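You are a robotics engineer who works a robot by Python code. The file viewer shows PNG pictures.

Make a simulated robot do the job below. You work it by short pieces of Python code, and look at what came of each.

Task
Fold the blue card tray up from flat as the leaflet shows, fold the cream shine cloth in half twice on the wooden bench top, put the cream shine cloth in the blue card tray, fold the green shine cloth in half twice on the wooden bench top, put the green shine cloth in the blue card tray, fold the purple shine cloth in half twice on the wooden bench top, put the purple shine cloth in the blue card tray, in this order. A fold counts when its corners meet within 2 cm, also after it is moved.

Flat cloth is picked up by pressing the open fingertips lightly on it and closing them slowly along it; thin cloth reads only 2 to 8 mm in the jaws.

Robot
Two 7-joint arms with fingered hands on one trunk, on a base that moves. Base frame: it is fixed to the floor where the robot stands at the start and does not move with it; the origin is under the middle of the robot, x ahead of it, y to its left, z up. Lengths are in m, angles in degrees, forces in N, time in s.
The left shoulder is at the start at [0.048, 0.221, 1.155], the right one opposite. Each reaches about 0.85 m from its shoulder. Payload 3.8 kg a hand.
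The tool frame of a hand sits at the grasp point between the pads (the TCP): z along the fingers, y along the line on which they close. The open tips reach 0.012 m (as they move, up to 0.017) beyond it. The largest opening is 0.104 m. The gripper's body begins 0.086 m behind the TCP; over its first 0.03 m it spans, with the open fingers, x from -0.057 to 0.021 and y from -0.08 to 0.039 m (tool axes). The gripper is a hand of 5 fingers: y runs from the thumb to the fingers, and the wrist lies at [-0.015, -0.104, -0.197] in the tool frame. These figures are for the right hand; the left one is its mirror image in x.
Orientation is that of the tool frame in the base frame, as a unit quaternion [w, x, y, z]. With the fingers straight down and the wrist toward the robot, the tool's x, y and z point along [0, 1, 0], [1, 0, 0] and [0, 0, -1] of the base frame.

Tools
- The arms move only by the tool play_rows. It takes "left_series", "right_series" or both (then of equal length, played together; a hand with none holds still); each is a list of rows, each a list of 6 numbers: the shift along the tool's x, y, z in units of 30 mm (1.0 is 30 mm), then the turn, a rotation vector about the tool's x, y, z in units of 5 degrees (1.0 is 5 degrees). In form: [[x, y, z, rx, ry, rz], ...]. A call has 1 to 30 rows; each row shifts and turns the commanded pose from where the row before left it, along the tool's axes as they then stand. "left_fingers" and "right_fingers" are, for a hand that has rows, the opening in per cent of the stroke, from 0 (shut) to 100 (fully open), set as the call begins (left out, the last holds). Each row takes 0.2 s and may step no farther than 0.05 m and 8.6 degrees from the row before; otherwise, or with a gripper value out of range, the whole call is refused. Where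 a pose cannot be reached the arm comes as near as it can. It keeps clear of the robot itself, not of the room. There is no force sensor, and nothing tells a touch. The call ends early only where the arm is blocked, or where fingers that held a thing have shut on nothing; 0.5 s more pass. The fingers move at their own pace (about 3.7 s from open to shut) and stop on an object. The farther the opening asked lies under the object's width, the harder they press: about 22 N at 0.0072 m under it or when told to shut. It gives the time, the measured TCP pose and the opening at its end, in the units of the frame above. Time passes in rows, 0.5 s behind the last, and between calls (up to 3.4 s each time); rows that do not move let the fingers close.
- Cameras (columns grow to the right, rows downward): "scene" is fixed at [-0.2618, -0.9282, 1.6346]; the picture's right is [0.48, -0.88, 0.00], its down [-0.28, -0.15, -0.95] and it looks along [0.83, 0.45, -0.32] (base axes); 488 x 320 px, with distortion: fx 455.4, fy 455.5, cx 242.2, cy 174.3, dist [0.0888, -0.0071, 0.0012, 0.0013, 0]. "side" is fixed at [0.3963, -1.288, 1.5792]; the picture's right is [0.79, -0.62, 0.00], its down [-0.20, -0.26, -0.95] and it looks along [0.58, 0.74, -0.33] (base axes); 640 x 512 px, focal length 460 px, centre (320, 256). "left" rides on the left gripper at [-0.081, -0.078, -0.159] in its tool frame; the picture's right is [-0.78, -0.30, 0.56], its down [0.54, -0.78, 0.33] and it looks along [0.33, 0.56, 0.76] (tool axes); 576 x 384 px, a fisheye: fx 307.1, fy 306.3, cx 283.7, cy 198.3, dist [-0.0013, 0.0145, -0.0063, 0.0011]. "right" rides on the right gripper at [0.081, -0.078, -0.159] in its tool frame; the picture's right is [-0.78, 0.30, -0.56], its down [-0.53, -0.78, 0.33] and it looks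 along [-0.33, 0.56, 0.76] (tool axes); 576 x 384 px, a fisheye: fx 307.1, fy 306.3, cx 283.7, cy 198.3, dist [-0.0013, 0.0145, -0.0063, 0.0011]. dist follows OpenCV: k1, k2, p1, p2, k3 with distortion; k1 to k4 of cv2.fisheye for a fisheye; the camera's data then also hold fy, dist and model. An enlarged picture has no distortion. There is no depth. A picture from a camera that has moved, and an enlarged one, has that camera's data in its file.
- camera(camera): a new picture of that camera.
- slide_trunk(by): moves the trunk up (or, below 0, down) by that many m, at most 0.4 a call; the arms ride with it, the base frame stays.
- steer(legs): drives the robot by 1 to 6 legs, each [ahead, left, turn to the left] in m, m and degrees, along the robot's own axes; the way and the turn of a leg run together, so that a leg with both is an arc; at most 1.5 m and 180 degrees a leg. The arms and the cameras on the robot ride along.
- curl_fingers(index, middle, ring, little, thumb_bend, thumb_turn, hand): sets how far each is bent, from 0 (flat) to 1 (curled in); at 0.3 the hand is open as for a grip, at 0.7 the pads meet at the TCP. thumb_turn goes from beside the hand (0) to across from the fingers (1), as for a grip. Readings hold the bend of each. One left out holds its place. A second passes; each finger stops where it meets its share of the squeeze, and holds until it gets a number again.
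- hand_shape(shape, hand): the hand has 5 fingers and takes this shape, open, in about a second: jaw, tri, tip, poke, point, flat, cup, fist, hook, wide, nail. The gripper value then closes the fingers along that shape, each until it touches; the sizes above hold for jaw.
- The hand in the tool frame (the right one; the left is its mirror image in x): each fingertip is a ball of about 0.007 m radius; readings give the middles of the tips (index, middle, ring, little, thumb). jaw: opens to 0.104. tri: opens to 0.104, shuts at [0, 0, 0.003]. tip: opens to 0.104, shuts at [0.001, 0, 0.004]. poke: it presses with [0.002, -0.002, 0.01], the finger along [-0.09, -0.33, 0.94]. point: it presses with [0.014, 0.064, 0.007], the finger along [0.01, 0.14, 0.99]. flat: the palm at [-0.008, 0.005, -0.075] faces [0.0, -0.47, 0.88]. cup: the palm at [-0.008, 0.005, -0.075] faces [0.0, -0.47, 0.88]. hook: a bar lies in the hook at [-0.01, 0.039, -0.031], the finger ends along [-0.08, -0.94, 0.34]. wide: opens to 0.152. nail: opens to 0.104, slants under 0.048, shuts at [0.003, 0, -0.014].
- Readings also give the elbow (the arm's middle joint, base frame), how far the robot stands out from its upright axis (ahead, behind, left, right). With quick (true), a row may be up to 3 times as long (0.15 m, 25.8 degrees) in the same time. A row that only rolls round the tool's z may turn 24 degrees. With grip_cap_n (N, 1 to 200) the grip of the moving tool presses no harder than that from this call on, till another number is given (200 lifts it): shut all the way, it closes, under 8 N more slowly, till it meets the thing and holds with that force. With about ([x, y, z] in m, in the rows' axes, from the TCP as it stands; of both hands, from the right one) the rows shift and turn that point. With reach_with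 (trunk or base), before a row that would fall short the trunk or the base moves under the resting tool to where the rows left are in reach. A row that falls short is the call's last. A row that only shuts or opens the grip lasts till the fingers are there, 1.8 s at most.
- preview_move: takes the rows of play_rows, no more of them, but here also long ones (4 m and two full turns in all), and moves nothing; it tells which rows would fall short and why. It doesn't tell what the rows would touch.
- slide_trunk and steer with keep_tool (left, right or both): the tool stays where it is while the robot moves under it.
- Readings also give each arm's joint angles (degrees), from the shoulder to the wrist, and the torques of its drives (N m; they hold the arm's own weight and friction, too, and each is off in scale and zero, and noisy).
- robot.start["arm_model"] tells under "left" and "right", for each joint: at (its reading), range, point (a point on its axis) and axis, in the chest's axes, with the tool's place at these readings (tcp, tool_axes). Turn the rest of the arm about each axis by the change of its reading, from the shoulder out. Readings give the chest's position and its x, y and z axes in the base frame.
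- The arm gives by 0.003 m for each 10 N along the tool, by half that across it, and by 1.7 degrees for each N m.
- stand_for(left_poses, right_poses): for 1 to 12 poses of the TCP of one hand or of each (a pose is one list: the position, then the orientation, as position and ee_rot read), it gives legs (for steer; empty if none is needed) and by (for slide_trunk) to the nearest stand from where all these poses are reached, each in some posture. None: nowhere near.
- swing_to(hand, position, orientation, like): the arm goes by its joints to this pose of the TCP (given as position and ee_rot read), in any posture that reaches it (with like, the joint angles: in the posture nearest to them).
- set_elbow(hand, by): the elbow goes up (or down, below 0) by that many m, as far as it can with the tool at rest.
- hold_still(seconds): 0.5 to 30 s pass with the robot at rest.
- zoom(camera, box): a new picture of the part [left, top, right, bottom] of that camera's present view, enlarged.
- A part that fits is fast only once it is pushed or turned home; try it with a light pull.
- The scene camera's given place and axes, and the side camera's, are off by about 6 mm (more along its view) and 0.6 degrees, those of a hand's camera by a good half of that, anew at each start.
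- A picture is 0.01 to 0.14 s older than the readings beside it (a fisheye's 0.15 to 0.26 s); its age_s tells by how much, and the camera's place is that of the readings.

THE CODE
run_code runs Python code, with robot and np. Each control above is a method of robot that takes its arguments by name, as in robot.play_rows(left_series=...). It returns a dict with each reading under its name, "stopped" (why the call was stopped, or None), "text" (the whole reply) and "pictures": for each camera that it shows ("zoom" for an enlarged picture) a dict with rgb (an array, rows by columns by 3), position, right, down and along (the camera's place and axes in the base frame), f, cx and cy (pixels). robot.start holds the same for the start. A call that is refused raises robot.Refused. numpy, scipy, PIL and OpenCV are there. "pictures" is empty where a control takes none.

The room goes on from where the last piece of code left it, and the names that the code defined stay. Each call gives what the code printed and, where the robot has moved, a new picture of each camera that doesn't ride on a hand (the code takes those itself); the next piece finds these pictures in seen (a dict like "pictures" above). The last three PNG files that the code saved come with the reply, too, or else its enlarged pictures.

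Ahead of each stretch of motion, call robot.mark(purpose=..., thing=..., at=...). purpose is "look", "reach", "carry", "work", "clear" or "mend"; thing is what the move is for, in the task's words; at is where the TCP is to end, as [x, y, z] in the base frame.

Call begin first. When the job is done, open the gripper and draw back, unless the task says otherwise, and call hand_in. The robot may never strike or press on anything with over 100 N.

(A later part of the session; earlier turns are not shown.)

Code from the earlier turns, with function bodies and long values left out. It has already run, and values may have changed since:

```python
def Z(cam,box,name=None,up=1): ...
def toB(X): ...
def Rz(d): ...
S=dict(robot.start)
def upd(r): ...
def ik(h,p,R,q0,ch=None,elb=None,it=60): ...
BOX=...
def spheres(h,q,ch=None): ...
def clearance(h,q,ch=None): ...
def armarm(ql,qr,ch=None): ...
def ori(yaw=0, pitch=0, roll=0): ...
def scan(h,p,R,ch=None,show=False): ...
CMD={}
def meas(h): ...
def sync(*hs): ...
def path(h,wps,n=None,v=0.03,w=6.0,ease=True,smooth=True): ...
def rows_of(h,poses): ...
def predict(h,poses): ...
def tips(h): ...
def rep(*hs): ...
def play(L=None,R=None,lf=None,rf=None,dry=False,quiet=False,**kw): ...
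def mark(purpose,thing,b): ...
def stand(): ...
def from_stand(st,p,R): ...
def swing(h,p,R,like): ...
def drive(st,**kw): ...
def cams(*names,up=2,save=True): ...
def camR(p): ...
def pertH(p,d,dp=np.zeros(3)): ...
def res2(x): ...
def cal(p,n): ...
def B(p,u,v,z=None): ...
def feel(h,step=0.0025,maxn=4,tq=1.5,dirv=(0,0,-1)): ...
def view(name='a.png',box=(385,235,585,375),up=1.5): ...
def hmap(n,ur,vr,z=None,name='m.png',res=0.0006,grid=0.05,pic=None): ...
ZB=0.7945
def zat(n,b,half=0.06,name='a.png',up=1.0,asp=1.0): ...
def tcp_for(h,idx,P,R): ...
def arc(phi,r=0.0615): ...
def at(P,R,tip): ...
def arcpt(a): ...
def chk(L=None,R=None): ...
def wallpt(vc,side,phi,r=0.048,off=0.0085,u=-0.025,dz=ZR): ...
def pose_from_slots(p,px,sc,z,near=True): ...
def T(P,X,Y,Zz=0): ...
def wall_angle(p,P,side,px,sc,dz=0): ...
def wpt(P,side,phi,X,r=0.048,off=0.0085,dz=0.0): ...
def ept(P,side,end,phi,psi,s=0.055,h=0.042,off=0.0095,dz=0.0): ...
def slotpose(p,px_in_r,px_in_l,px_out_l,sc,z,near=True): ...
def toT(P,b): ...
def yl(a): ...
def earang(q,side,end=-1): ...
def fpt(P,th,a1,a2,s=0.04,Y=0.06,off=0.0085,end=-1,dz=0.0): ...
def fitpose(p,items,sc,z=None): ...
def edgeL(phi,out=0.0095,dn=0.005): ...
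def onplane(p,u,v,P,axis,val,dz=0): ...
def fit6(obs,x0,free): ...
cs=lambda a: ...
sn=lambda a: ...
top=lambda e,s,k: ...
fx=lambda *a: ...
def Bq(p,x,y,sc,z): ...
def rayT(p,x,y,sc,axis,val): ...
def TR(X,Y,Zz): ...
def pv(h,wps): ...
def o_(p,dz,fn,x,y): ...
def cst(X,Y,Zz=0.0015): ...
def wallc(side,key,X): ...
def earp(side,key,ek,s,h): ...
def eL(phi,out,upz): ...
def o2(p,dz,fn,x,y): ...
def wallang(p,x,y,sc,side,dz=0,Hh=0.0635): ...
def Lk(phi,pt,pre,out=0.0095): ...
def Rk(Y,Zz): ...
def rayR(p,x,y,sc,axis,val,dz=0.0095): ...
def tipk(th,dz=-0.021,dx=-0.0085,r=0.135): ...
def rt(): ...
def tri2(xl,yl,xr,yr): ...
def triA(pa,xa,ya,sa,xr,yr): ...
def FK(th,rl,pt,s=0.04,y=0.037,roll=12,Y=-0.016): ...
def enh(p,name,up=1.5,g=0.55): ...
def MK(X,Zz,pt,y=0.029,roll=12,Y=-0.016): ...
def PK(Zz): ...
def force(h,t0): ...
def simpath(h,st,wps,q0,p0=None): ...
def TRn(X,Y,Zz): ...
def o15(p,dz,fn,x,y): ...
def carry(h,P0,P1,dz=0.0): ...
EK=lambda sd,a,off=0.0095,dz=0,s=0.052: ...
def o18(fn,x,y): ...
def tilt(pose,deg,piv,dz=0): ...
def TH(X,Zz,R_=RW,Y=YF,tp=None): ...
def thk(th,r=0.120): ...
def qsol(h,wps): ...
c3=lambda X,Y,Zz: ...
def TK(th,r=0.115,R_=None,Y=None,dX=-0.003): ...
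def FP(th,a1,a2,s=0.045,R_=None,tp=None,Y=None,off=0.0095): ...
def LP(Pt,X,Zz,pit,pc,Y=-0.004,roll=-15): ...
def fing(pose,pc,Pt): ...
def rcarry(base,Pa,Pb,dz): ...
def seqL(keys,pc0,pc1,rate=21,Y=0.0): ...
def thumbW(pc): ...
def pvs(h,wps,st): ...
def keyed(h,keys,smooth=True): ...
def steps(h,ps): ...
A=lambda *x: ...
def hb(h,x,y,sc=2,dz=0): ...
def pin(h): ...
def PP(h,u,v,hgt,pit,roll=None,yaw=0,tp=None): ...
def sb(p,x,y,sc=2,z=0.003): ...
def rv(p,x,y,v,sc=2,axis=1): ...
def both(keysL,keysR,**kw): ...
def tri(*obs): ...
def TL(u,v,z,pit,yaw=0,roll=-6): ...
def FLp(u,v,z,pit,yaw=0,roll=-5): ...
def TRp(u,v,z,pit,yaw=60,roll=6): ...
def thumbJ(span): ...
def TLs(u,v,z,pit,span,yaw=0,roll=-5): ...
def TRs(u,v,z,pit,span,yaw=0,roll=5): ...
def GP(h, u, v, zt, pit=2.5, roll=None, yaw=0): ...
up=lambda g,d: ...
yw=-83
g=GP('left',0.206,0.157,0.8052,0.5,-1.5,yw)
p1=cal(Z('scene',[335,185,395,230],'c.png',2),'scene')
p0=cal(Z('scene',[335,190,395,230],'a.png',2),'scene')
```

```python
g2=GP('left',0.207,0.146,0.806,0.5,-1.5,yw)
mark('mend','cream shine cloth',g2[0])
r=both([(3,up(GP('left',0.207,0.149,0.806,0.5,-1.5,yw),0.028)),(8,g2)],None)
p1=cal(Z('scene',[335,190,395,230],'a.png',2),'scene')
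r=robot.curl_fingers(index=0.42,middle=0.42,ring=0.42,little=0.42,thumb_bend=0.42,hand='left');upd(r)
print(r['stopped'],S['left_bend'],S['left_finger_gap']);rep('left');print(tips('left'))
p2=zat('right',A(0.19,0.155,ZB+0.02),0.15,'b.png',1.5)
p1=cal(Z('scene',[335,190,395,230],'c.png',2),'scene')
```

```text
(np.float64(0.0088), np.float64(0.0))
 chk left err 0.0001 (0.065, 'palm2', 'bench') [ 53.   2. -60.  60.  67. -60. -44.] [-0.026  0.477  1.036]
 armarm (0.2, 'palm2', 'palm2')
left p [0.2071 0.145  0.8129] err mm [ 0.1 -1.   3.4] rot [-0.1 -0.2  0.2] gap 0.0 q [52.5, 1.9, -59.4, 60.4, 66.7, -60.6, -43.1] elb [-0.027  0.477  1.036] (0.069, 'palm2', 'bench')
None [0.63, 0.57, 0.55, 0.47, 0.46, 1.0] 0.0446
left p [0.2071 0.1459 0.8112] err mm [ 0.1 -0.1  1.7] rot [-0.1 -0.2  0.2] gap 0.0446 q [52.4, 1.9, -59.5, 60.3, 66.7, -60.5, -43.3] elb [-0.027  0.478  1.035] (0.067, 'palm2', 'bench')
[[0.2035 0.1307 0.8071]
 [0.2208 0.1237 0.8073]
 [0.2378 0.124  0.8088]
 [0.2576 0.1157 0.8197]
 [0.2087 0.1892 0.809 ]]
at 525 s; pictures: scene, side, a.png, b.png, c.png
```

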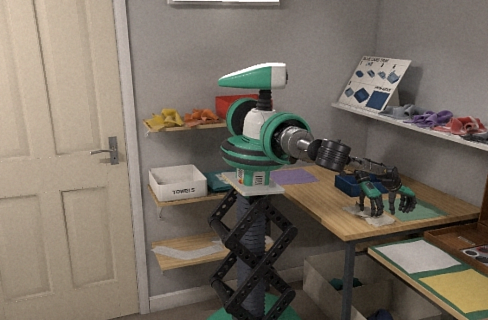

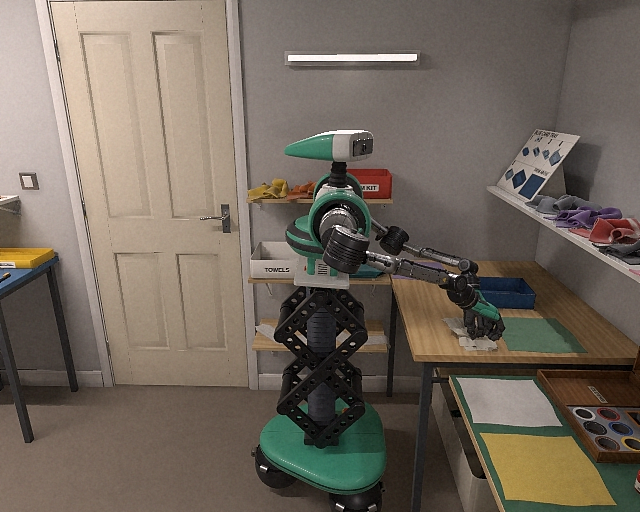

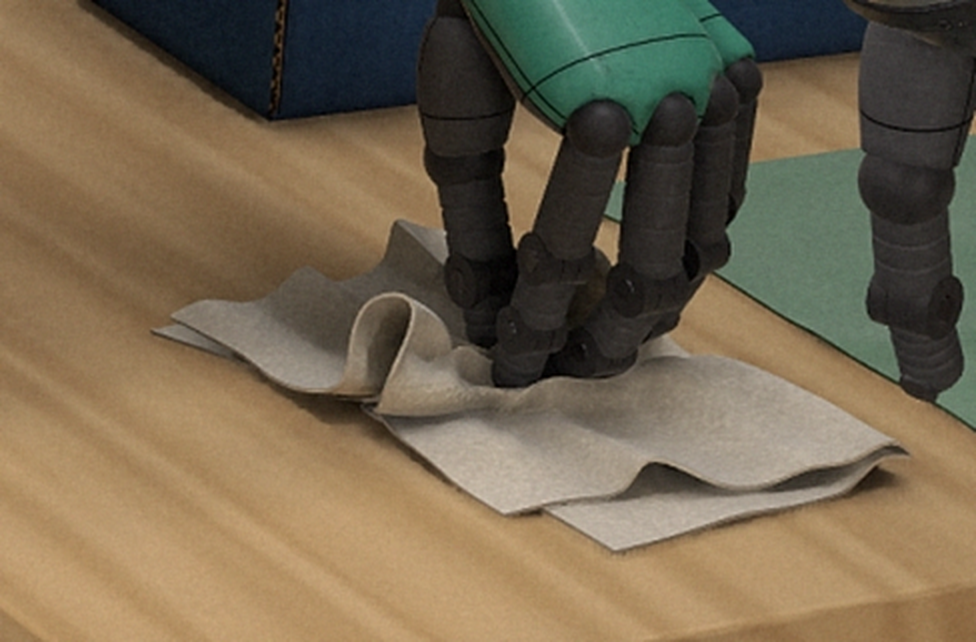

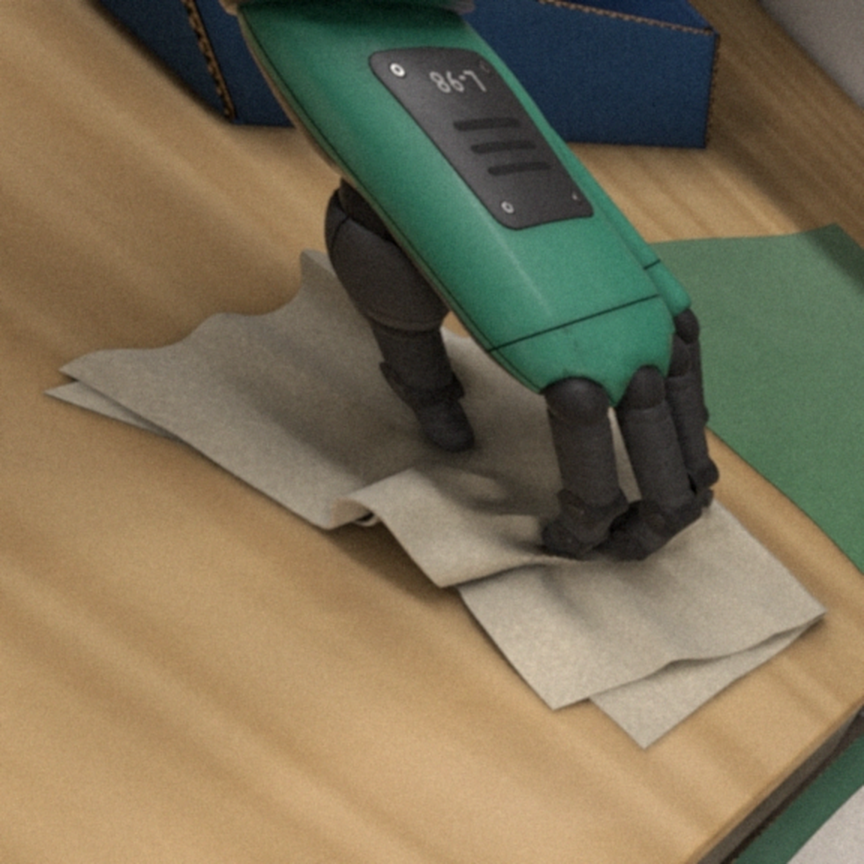

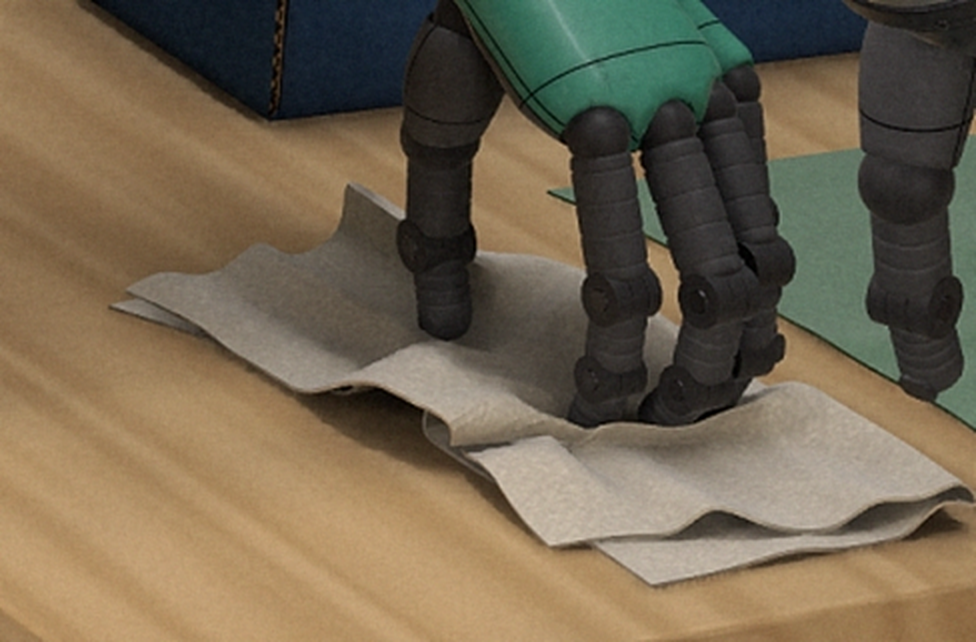

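```python
sync()
yr=97
kR=[(16,up(GP('right',0.205,0.08,0.806,2,0,yr),0.04)),(20,GP('right',0.205,0.08,0.806,2,0,yr)),(28,GP('right',0.215,-0.005,0.806,2,0,yr)),
    (40,(A(0.23,-0.05,0.80),ori(yr,50,0))),(44,(A(0.228,-0.018,0.805),ori(yr,50,0))),(54,(A(0.22,0.06,0.90),ori(yr,25,0))),(64,(A(0.205,0.2,0.83),ori(yr,-10,0)))]
Rp=keyed('right',kR)
qs,em,w,el=predict('right',Rp)
print(em,w)
for i in [0,7,15,19,27,33,39,43,48,53,58,63]: print(i,qs[i].round(0))
```

```text
0.2370563777043544 (0.072, 'palm2', 'bench')
0 [ 38.  94. -54. 116.  79. -28.  13.]
7 [ 44.  70. -51.  99. 107. -52. -51.]
15 [ 54.  47. -58.  78. 102. -75. -78.]
19 [ 51.  44. -59.  74. 101. -72. -83.]
27 [ 53.  47. -56.  63. 105. -79. -94.]
33 [  65.   25.  -50.    3.  113. -104. -129.]
39 [  84.   17.  -37.    3.   96. -114. -152.]
43 [  69.   22.  -27.    3.  101. -114. -138.]
48 [  56.   26.  -19.   18.  101. -109. -116.]
53 [ 42.  32. -19.  61.  99. -98. -90.]
58 [ 41.  29. -31.  78.  81. -88. -73.]
63 [ 45.  21. -43.  79.  65. -85. -62.]
at 525 s; pictures: none, as the robot has not moved
```

```python
print(S['chest position'],toB(S['chest position']),S['trunk travel left (down, up)'])
q0=qs[27]
for u in (0.10,0.14,0.18,0.22):
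  for pit in (45,60):
    for ro in (0,-20,20):
        q=q0.copy();R0_=ori(92,2,0);R1_=ori(92,pit,ro)
        for t in np.linspace(0,1,8):
            q,e,er,pp=ik('right',A(u,-0.01-0.035*t,0.815-0.015*t),ori(92,2+(pit-2)*t,ro*t),q,it=25)
        print(u,pit,ro,round(e,4),round(er,1),q.round(0),clearance('right',q))
print(BOX)
```

```text
[1.4046, -0.0673, 1.2214] [-0.2927  0.2687  1.2214] [-0.293, 0.164]
0.1 45 0 0.0 0.0 [  32.   50.  -47.   44.  146. -100. -125.] (0.073, 'wr2', 'side')
0.1 45 -20 0.0001 0.0 [  14.   60.  -40.   63.  162.  -81. -140.] (0.089, 'palm2', 'bench')
0.1 45 20 0.0249 10.7 [  53.   29.  -51.    4.  124. -114. -124.] (0.046, 'wr2', 'side')
0.1 60 0 0.0304 10.7 [  46.   31.  -45.    3.  141. -114. -134.] (0.046, 'wr2', 'side')
0.1 60 -20 0.0001 0.0 [  20.   47.  -39.   41.  163. -100. -139.] (0.092, 'palm', 'side')
0.1 60 20 0.0469 11.2 [  34.   44.  -40.   42.  139. -111. -109.] (0.058, 'wr', 'side')
0.14 45 0 0.0005 0.1 [  49.   34.  -49.   11.  135. -112. -130.] (0.051, 'wr2', 'side')
0.14 45 -20 0.0 0.0 [  22.   53.  -37.   53.  153.  -85. -136.] (0.076, 'palm', 'side')
0.14 45 20 0.0997 21.7 [  65.   21.  -47.    3.  110. -114. -133.] (0.088, 'palm2', 'bench')
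0.14 60 0 0.0942 14.6 [  56.   25.  -41.    3.  130. -114. -138.] (0.054, 'wr', 'side')
0.14 60 -20 0.0001 0.0 [  37.   35.  -40.   14.  153. -111. -139.] (0.056, 'wr2', 'side')
0.14 60 20 0.0919 22.0 [  57.   27.  -42.   13.  123. -114. -127.] (0.083, 'wr', 'side')
0.18 45 0 0.0327 0.8 [  56.   29.  -38.    3.  121. -114. -129.] (0.066, 'wr', 'side')
0.18 45 -20 0.0 0.0 [  33.   44.  -36.   37.  145.  -91. -134.] (0.054, 'wr2', 'side')
0.18 45 20 0.1055 25.8 [  63.   27.  -38.   19.  104. -114. -125.] (0.128, 'palm2', 'bench')
0.18 60 0 0.133 23.7 [  61.   26.  -34.   12.  121. -114. -136.] (0.118, 'cam', 'side')
0.18 60 -20 0.0636 8.4 [  51.   27.  -36.    3.  141. -114. -143.] (0.035, 'wr', 'side')
0.18 60 20 0.1879 40.6 [  74.   17.  -41.    3.  108. -114. -140.] (0.129, 'wr', 'shelf')
0.22 45 0 0.0626 3.5 [  60.   28.  -29.    3.  110. -114. -128.] (0.091, 'wr', 'side')
0.22 45 -20 0.0082 0.7 [  51.   31.  -37.    5.  133. -102. -140.] (0.048, 'wr2', 'side')
0.22 45 20 0.1207 16.7 [  41.   40.  -24.   54.  111. -112.  -97.] (0.14, 'palm2', 'bench')
0.22 60 0 0.1075 15.3 [  44.   35.  -23.   36.  125. -108. -119.] (0.107, 'wr', 'side')
0.22 60 -20 0.0694 3.1 [  33.   36.  -18.   34.  137. -102. -126.] (0.052, 'wr', 'side')
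0.22 60 20 0.1321 25.1 [  47.   36.  -26.   45.  117. -111. -107.] (0.152, 'palm2', 'bench')
{'bench': ((0, 0, 0.72), (0.745, 0.925, 0.7945)), 'wallL': ((-2, 0.915, 0), (1, 1.2, 2.5)), 'wallB': ((0.75, -2, 0), (1, 1, 2.5)), 'mid': ((-0.66, 0.625, 0.77), (-0.01, 0.95, 0.8)), 'shirts': ((-0.38, 0.64, 0.8), (-0.02, 0.95, 0.836)), 'towel': ((-0.655, 0.65, 0.8), (-0.4, 0.95, 0.887)), 'upper': ((-0.665, 0.688, 1.14), (-0.01, 0.95, 1.27)), 'brk': ((-0.075, 0.78, 1.06), (-0.02, 0.95, 1.14)), 'shelf': ((0.465, -1, 1.14), (0.75, 0.95, 1.5)), 'side': ((0.2, -1.2, 0.5), (0.75, -0.02, 0.77))}
at 525 s; pictures: none, as the robot has not moved
```

```python
for u in (0.15,0.18,0.21):
  for pit in (28,36):
    for ro in (0,-10):
        q=q0.copy()
        for t in np.linspace(0,1,8):
            q,e,er,pp=ik('right',A(u,-0.01-0.02*t,0.815-0.015*t),ori(90,2+(pit-2)*t,ro*t),q,it=25)
        print(u,pit,ro,round(e,4),round(er,1),q.round(0),clearance('right',q))
print(S['right_fingertips'])
sync()
gl=GP('left',0.195,0.222,0.806,2,-1.5,yw)
gr=GP('right',0.205,0.085,0.806,2,0,95)
kL=[(3,up(CMD['left'],0.025)),(9,up(gl,0.03)),(20,up(gl,0.02))]
kR=[(20,up(gr,0.04))]
Lp=keyed('left',kL);Rp=keyed('right',kR);print(steps('left',Lp),steps('right',Rp));print(chk(Lp,Rp))
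```

```text
0.15 28 0 0.0 0.0 [  35.   53.  -46.   57.  133.  -83. -112.] (0.071, 'palm2', 'bench')
0.15 28 -10 0.0 0.0 [  26.   59.  -42.   68.  138.  -72. -119.] (0.072, 'palm2', 'bench')
0.15 36 0 0.0 0.0 [  37.   48.  -45.   46.  136.  -92. -118.] (0.067, 'palm', 'side')
0.15 36 -10 0.0 0.0 [  27.   54.  -41.   58.  143.  -80. -123.] (0.075, 'palm2', 'bench')
0.18 28 0 0.0001 0.0 [  42.   46.  -46.   45.  128.  -88. -113.] (0.071, 'palm2', 'bench')
0.18 28 -10 0.0 0.0 [  33.   53.  -42.   59.  134.  -76. -118.] (0.072, 'palm2', 'bench')
0.18 36 0 0.0 0.0 [  46.   39.  -46.   28.  131.  -98. -121.] (0.061, 'palm', 'side')
0.18 36 -10 0.0001 0.0 [  34.   48.  -41.   48.  138.  -85. -123.] (0.065, 'palm', 'side')
0.21 28 0 0.0 0.0 [  52.   36.  -48.   26.  123.  -94. -118.] (0.071, 'palm2', 'bench')
0.21 28 -10 0.0 0.0 [  40.   46.  -42.   47.  129.  -81. -119.] (0.072, 'palm2', 'bench')
0.21 36 0 0.0191 1.4 [  60.   27.  -44.    3.  120. -105. -128.] (0.076, 'palm', 'side')
0.21 36 -10 0.0 0.0 [  44.   40.  -41.   32.  132.  -90. -125.] (0.062, 'palm', 'side')
[[0.0063, 0.0232, 0.004], [-0.0118, 0.0233, 0.0034], [-0.0267, 0.0228, -0.0003], [-0.0422, 0.0255, -0.0113], [0.0003, -0.0239, 0.0021]]
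(np.float64(0.0186), np.float64(0.3)) (np.float64(0.0127), np.float64(5.5))
 chk left err 0.0001 (0.074, 'palm2', 'bench') [ 48.  17. -56.  77.  70. -64. -43.] [-0.046  0.552  1.023]
 chk right err 0.0 (0.112, 'palm2', 'bench') [ 53.  47. -57.  80. 101. -73. -76.] [-0.074 -0.147  1.088]
 armarm (0.057, 'palm2', 'palm2')
True
at 525 s; pictures: none, as the robot has not moved
```

```python
mark('mend','cream shine cloth',gr[0])
play(L=Lp[:3],R=Rp[:3],quiet=True)
play(L=Lp[3:],R=Rp[3:],lf=24,rf=18)
print(tips('left'),tips('right'))
p1=cal(Z('scene',[335,190,400,232],'c.png',2),'scene')
hp=cams('left','right')
hmap('right',(0.10,0.33),(0.0,0.32),ZB+0.0125,'m3.png',0.0004,0.02)
```

```text
left p [0.195  0.2219 0.8286] err mm [ 0.  -0.1 -0.9] rot [ 0.1  0.2 -0.1] gap 0.037 q [47.6, 16.2, -55.3, 77.3, 69.7, -65.0, -42.9] elb [-0.046  0.551  1.022] (0.083, 'palm2', 'bench')
right p [0.2046 0.0848 0.8561] err mm [-0.4 -0.2 -0.6] rot [-0.2  0.1  0.2] gap 0.0195 q [53.3, 47.2, -57.7, 80.0, 101.6, -73.1, -75.7] elb [-0.074 -0.147  1.089] (0.112, 'palm2', 'bench')
[[0.1919 0.1967 0.8256]
 [0.2093 0.198  0.8251]
 [0.2258 0.1994 0.829 ]
 [0.2415 0.2003 0.8411]
 [0.1922 0.2475 0.8251]] [[0.1971 0.1011 0.8521]
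 [0.2142 0.1032 0.8526]
 [0.2298 0.1038 0.8566]
 [0.2442 0.1074 0.8693]
 [0.206  0.0674 0.8525]]
at 530 s; pictures: scene, side, c.png, h.png, m3.png
```

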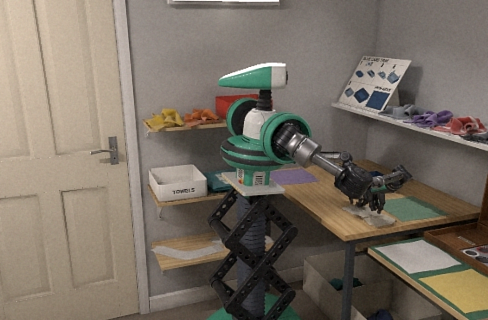

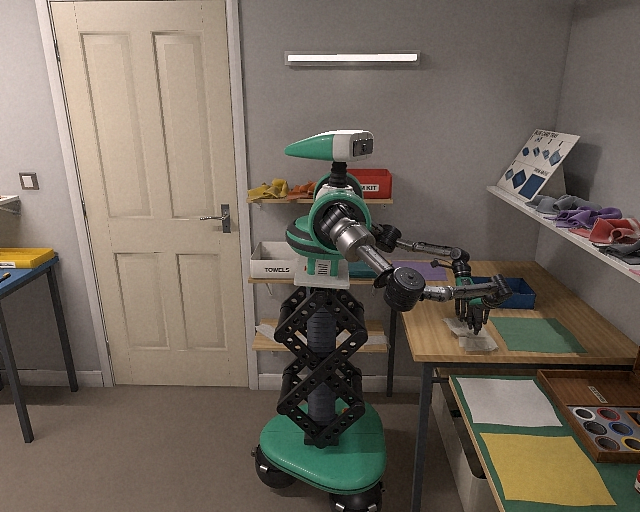

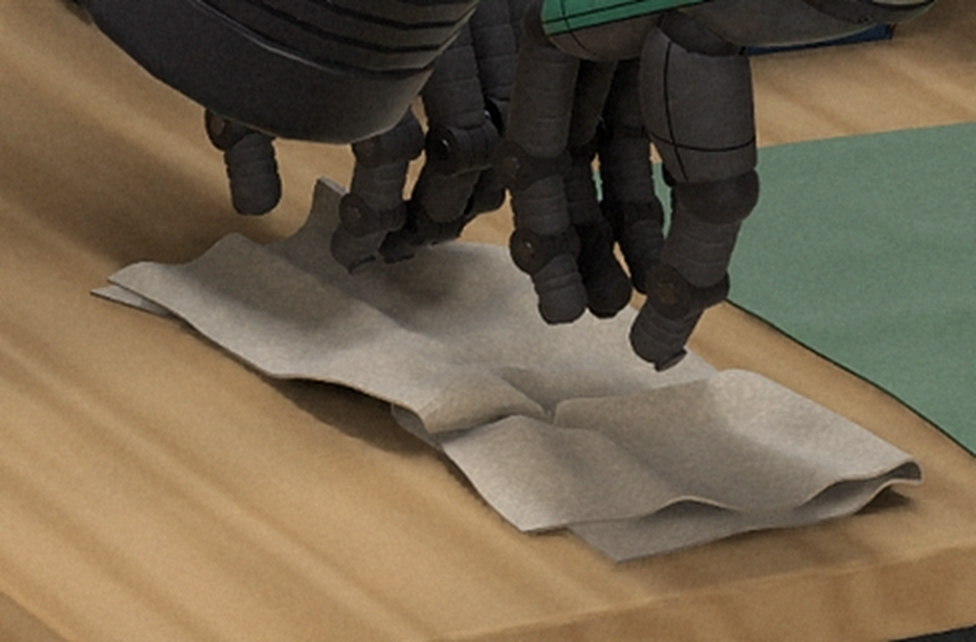

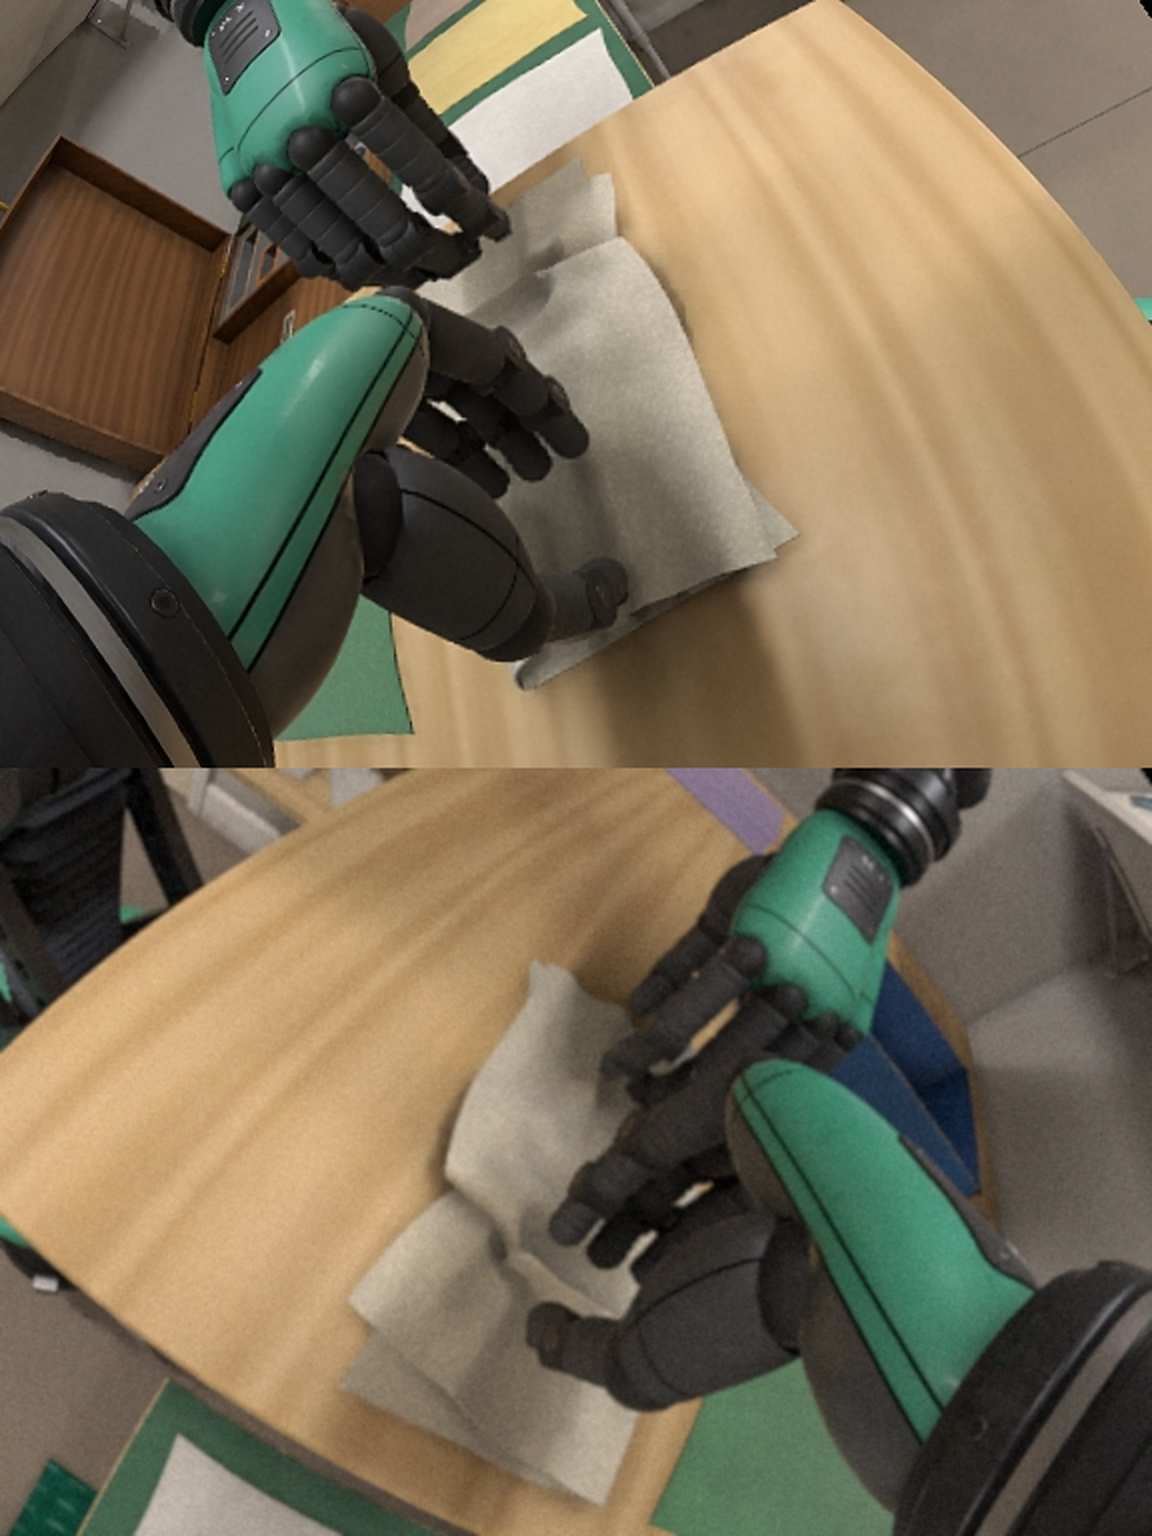

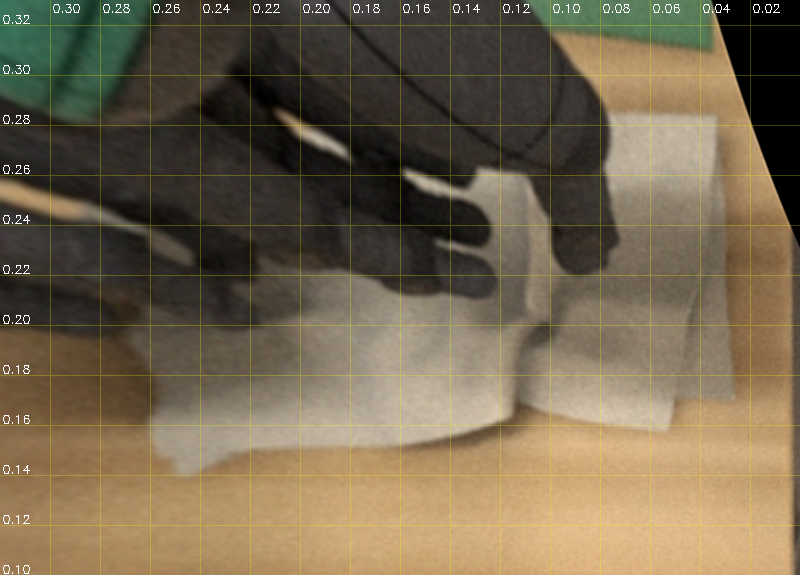

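```python
gl=GP('left',0.193,0.217,0.8045,2,-1.5,yw)
gr=GP('right',0.198,0.073,0.8062,1,0,95)
r=both([(6,gl)],[(6,gr)])
print(tips('left'),tips('right'))
hp=cams('right')
```

```text
(np.float64(0.0048), np.float64(0.0)) (np.float64(0.0091), np.float64(0.2))
 chk left err 0.0 (0.063, 'palm2', 'bench') [ 46.  15. -56.  75.  69. -63. -45.] [-0.05   0.545  1.016]
 chk right err 0.0001 (0.072, 'palm2', 'bench') [ 50.  47. -59.  77. 101. -70. -80.] [-0.08  -0.146  1.079]
 armarm (0.057, 'palm2', 'palm2')
left p [0.1931 0.2163 0.8121] err mm [ 0.1 -0.7  4.1] rot [ 0.3  0.1 -0.1] gap 0.037 q [46.8, 14.7, -56.0, 74.8, 68.9, -63.2, -44.3] elb [-0.048  0.543  1.018] (0.068, 'palm2', 'bench')
right p [0.1974 0.0729 0.8178] err mm [-0.6 -0.1  0.9] rot [-0.2  0.   0.1] gap 0.0198 q [50.0, 46.8, -58.2, 77.3, 100.3, -70.8, -79.6] elb [-0.081 -0.145  1.078] (0.074, 'palm2', 'bench')
[[0.19   0.1911 0.809 ]
 [0.2074 0.1924 0.8085]
 [0.2239 0.1938 0.8125]
 [0.2396 0.1947 0.8246]
 [0.19   0.243  0.808 ]] [[0.19   0.0892 0.8135]
 [0.2071 0.0912 0.814 ]
 [0.2227 0.0918 0.818 ]
 [0.237  0.0956 0.8308]
 [0.1988 0.0555 0.8144]]
at 531 s; pictures: scene, side, h.png
```

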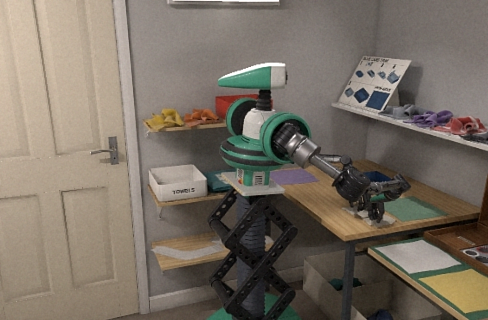

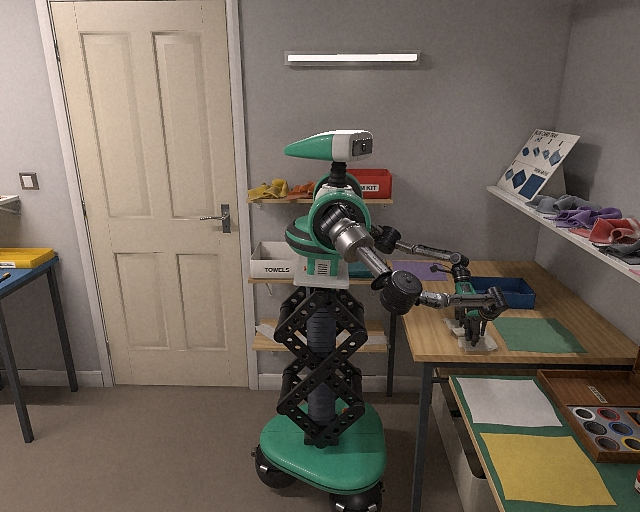

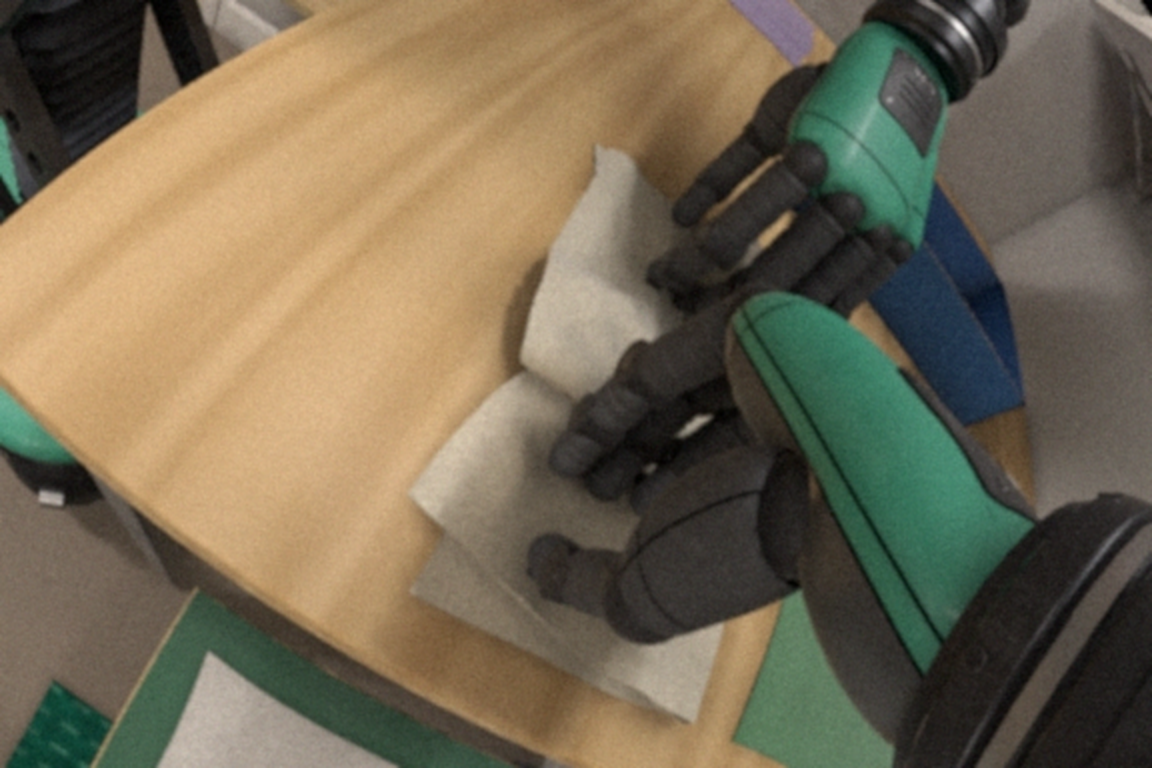

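```python
gr2=GP('right',0.203,0.031,0.8058,1,0,95)
mark('mend','cream shine cloth',gr2[0])
r=both(None,[(8,gr2)])
p1=cal(Z('scene',[335,190,400,232],'c.png',2),'scene')
hp=cams('left','right')
hmap('right',(0.10,0.33),(-0.04,0.30),ZB+0.0115,'m3.png',0.0004,0.02)
```

```text
(np.float64(0.0069), np.float64(0.0))
 chk right err 0.0001 (0.072, 'palm2', 'bench') [ 50.  48. -57.  72. 103. -74. -86.] [-0.085 -0.152  1.083]
 armarm (0.061, 'palm2', 'palm2')
right p [0.2023 0.0329 0.8179] err mm [-0.7  1.9  1.4] rot [-0.2  0.   0.2] gap 0.0191 q [49.7, 48.4, -56.2, 72.9, 102.4, -73.8, -85.3] elb [-0.084 -0.152  1.082] (0.073, 'palm2', 'bench')
at 533 s; pictures: scene, side, c.png, h.png, m3.png
```

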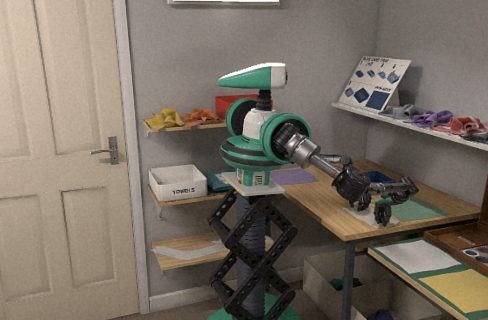

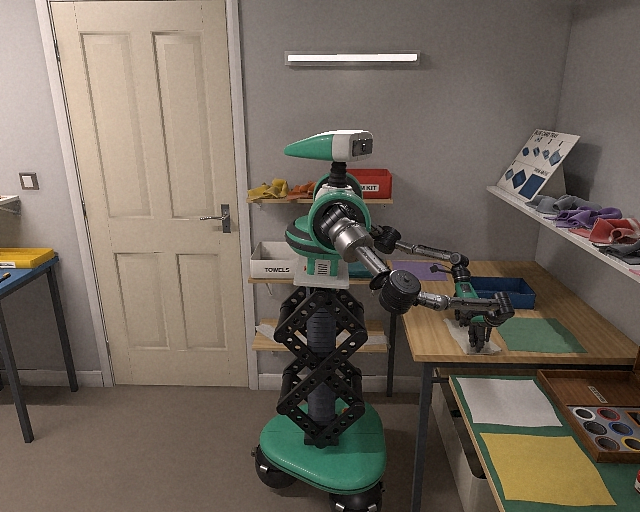

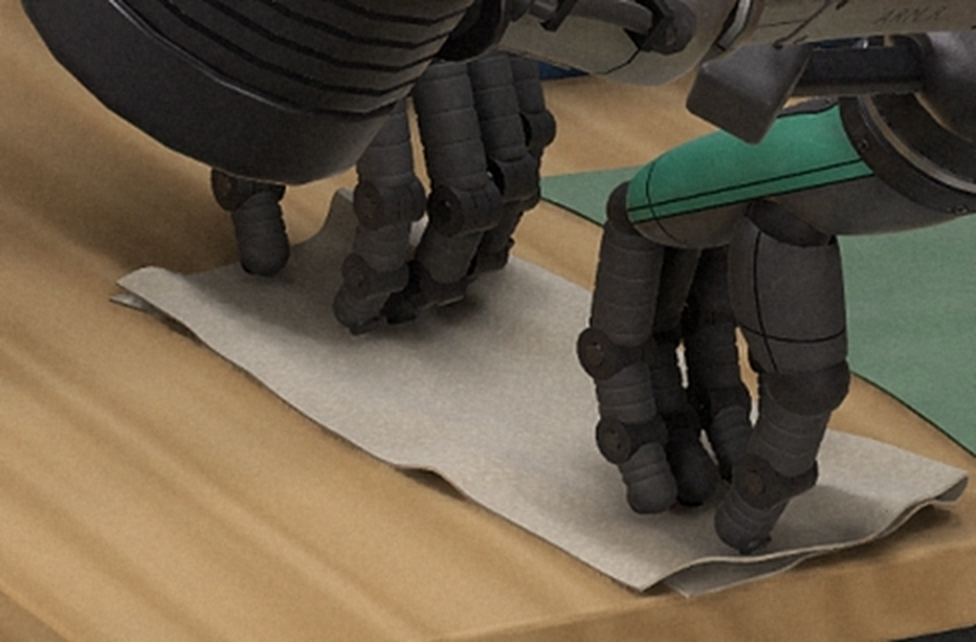

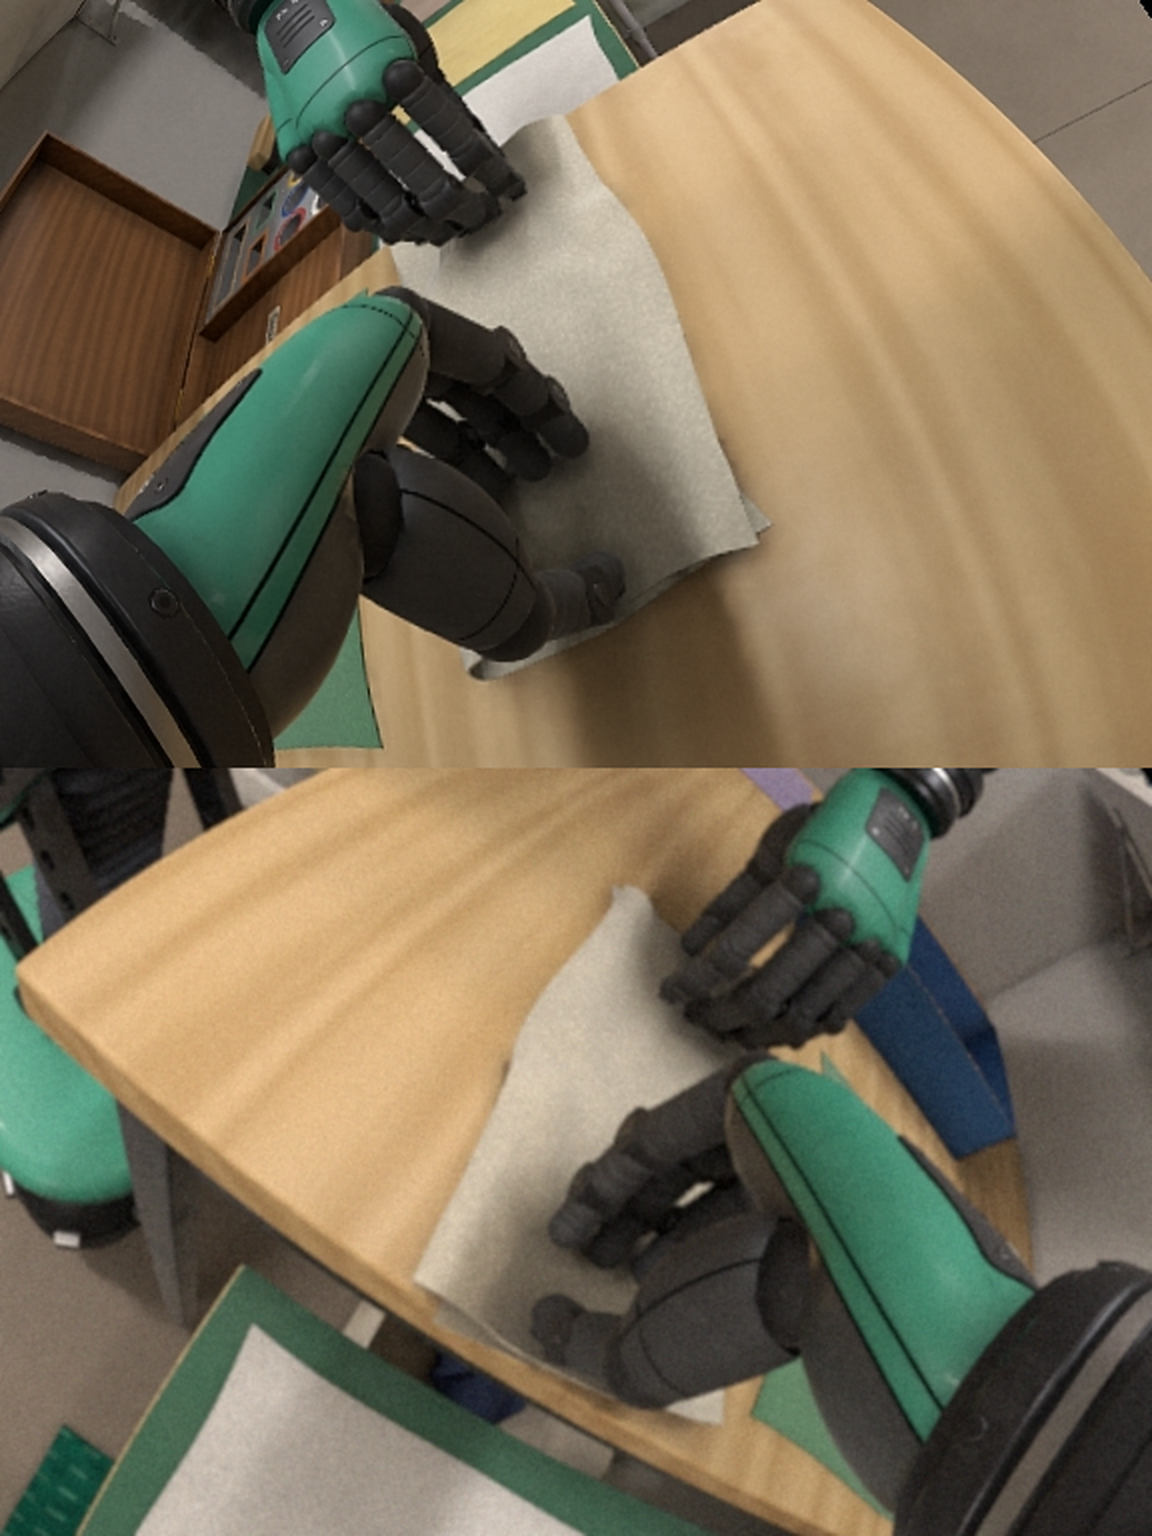

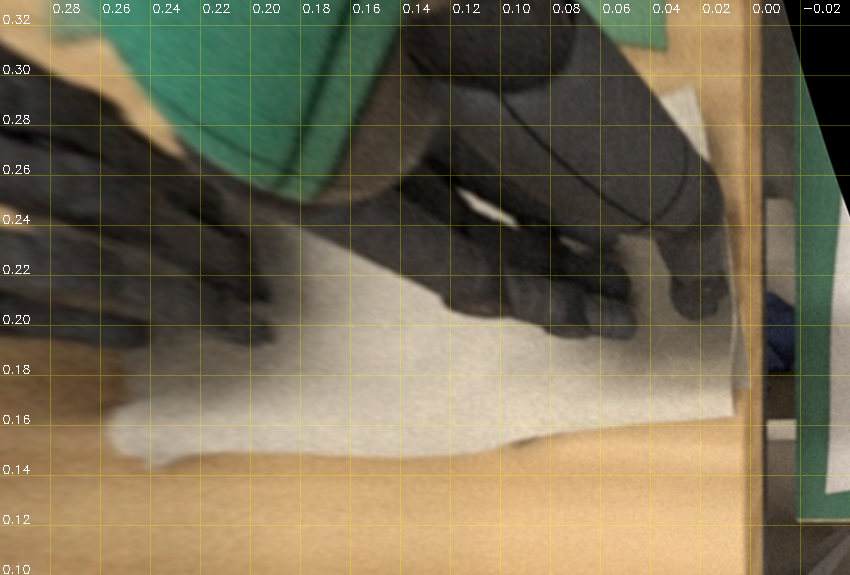

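```python
def rigid(pose,c0,c1,dyaw,dz=0):
    Rr=Rz(dyaw);c0=np.array([*c0,0.]);c1=np.array([*c1,0.])
    return (c1+Rr@(pose[0]-c0)+[0,0,dz],Rr@pose[1])
print(Rz(10))
gl3=rigid(gl,(0.232,0.0125),(0.185,-0.030),-8,0.0015)
gr3=rigid(gr2,(0.232,0.0125),(0.185,-0.031),-8,-0.0003)
print(gl3[0],gr3[0])
mark('carry','cream shine cloth',gr3[0])
r=both([(10,gl3)],[(10,gr3)])
print(tips('right'))
p1=cal(Z('scene',[335,190,405,236],'c.png',2),'scene')
hp=cams('left','right')
hmap('right',(0.07,0.30),(-0.06,0.28),ZB+0.0115,'m3.png',0.0004,0.02)
```

```text
[[ 0.9848 -0.1736  0.    ]
 [ 0.1736  0.9848  0.    ]
 [ 0.      0.      1.    ]]
[0.1748 0.1779 0.8095] [ 0.1589 -0.0086  0.8162]
(np.float64(0.0057), np.float64(1.0)) (np.float64(0.0078), np.float64(1.0))
 chk left err 0.0001 (0.063, 'palm2', 'bench') [ 48.   9. -58.  70.  71. -65. -50.] [-0.042  0.515  1.02 ]
 chk right err 0.0001 (0.072, 'palm2', 'bench') [ 41.  62. -53.  85. 107. -65. -81.] [-0.139 -0.195  1.101]
 armarm (0.102, 'palm2', 'palm2')
left p [0.1754 0.1772 0.8118] err mm [ 0.5 -0.7  2.3] rot [ 0.4 -0.5 -0.1] gap 0.038 q [49.1, 9.7, -59.6, 71.1, 71.1, -64.4, -49.4] elb [-0.039  0.517  1.023] (0.068, 'palm2', 'bench')
right p [ 0.1595 -0.0083  0.8172] err mm [0.7 0.3 1. ] rot [-0.  -0.3 -0.1] gap 0.0182 q [41.7, 62.3, -54.9, 86.0, 107.6, -64.4, -81.1] elb [-0.138 -0.198  1.105] (0.074, 'palm2', 'bench')
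[[ 0.1543  0.0087  0.8136]
 [ 0.1705  0.007   0.8136]
 [ 0.1873  0.0068  0.8176]
 [ 0.2026  0.0086  0.8302]
 [ 0.1581 -0.0251  0.8138]]
at 536 s; pictures: scene, side, c.png, h.png, m3.png
```

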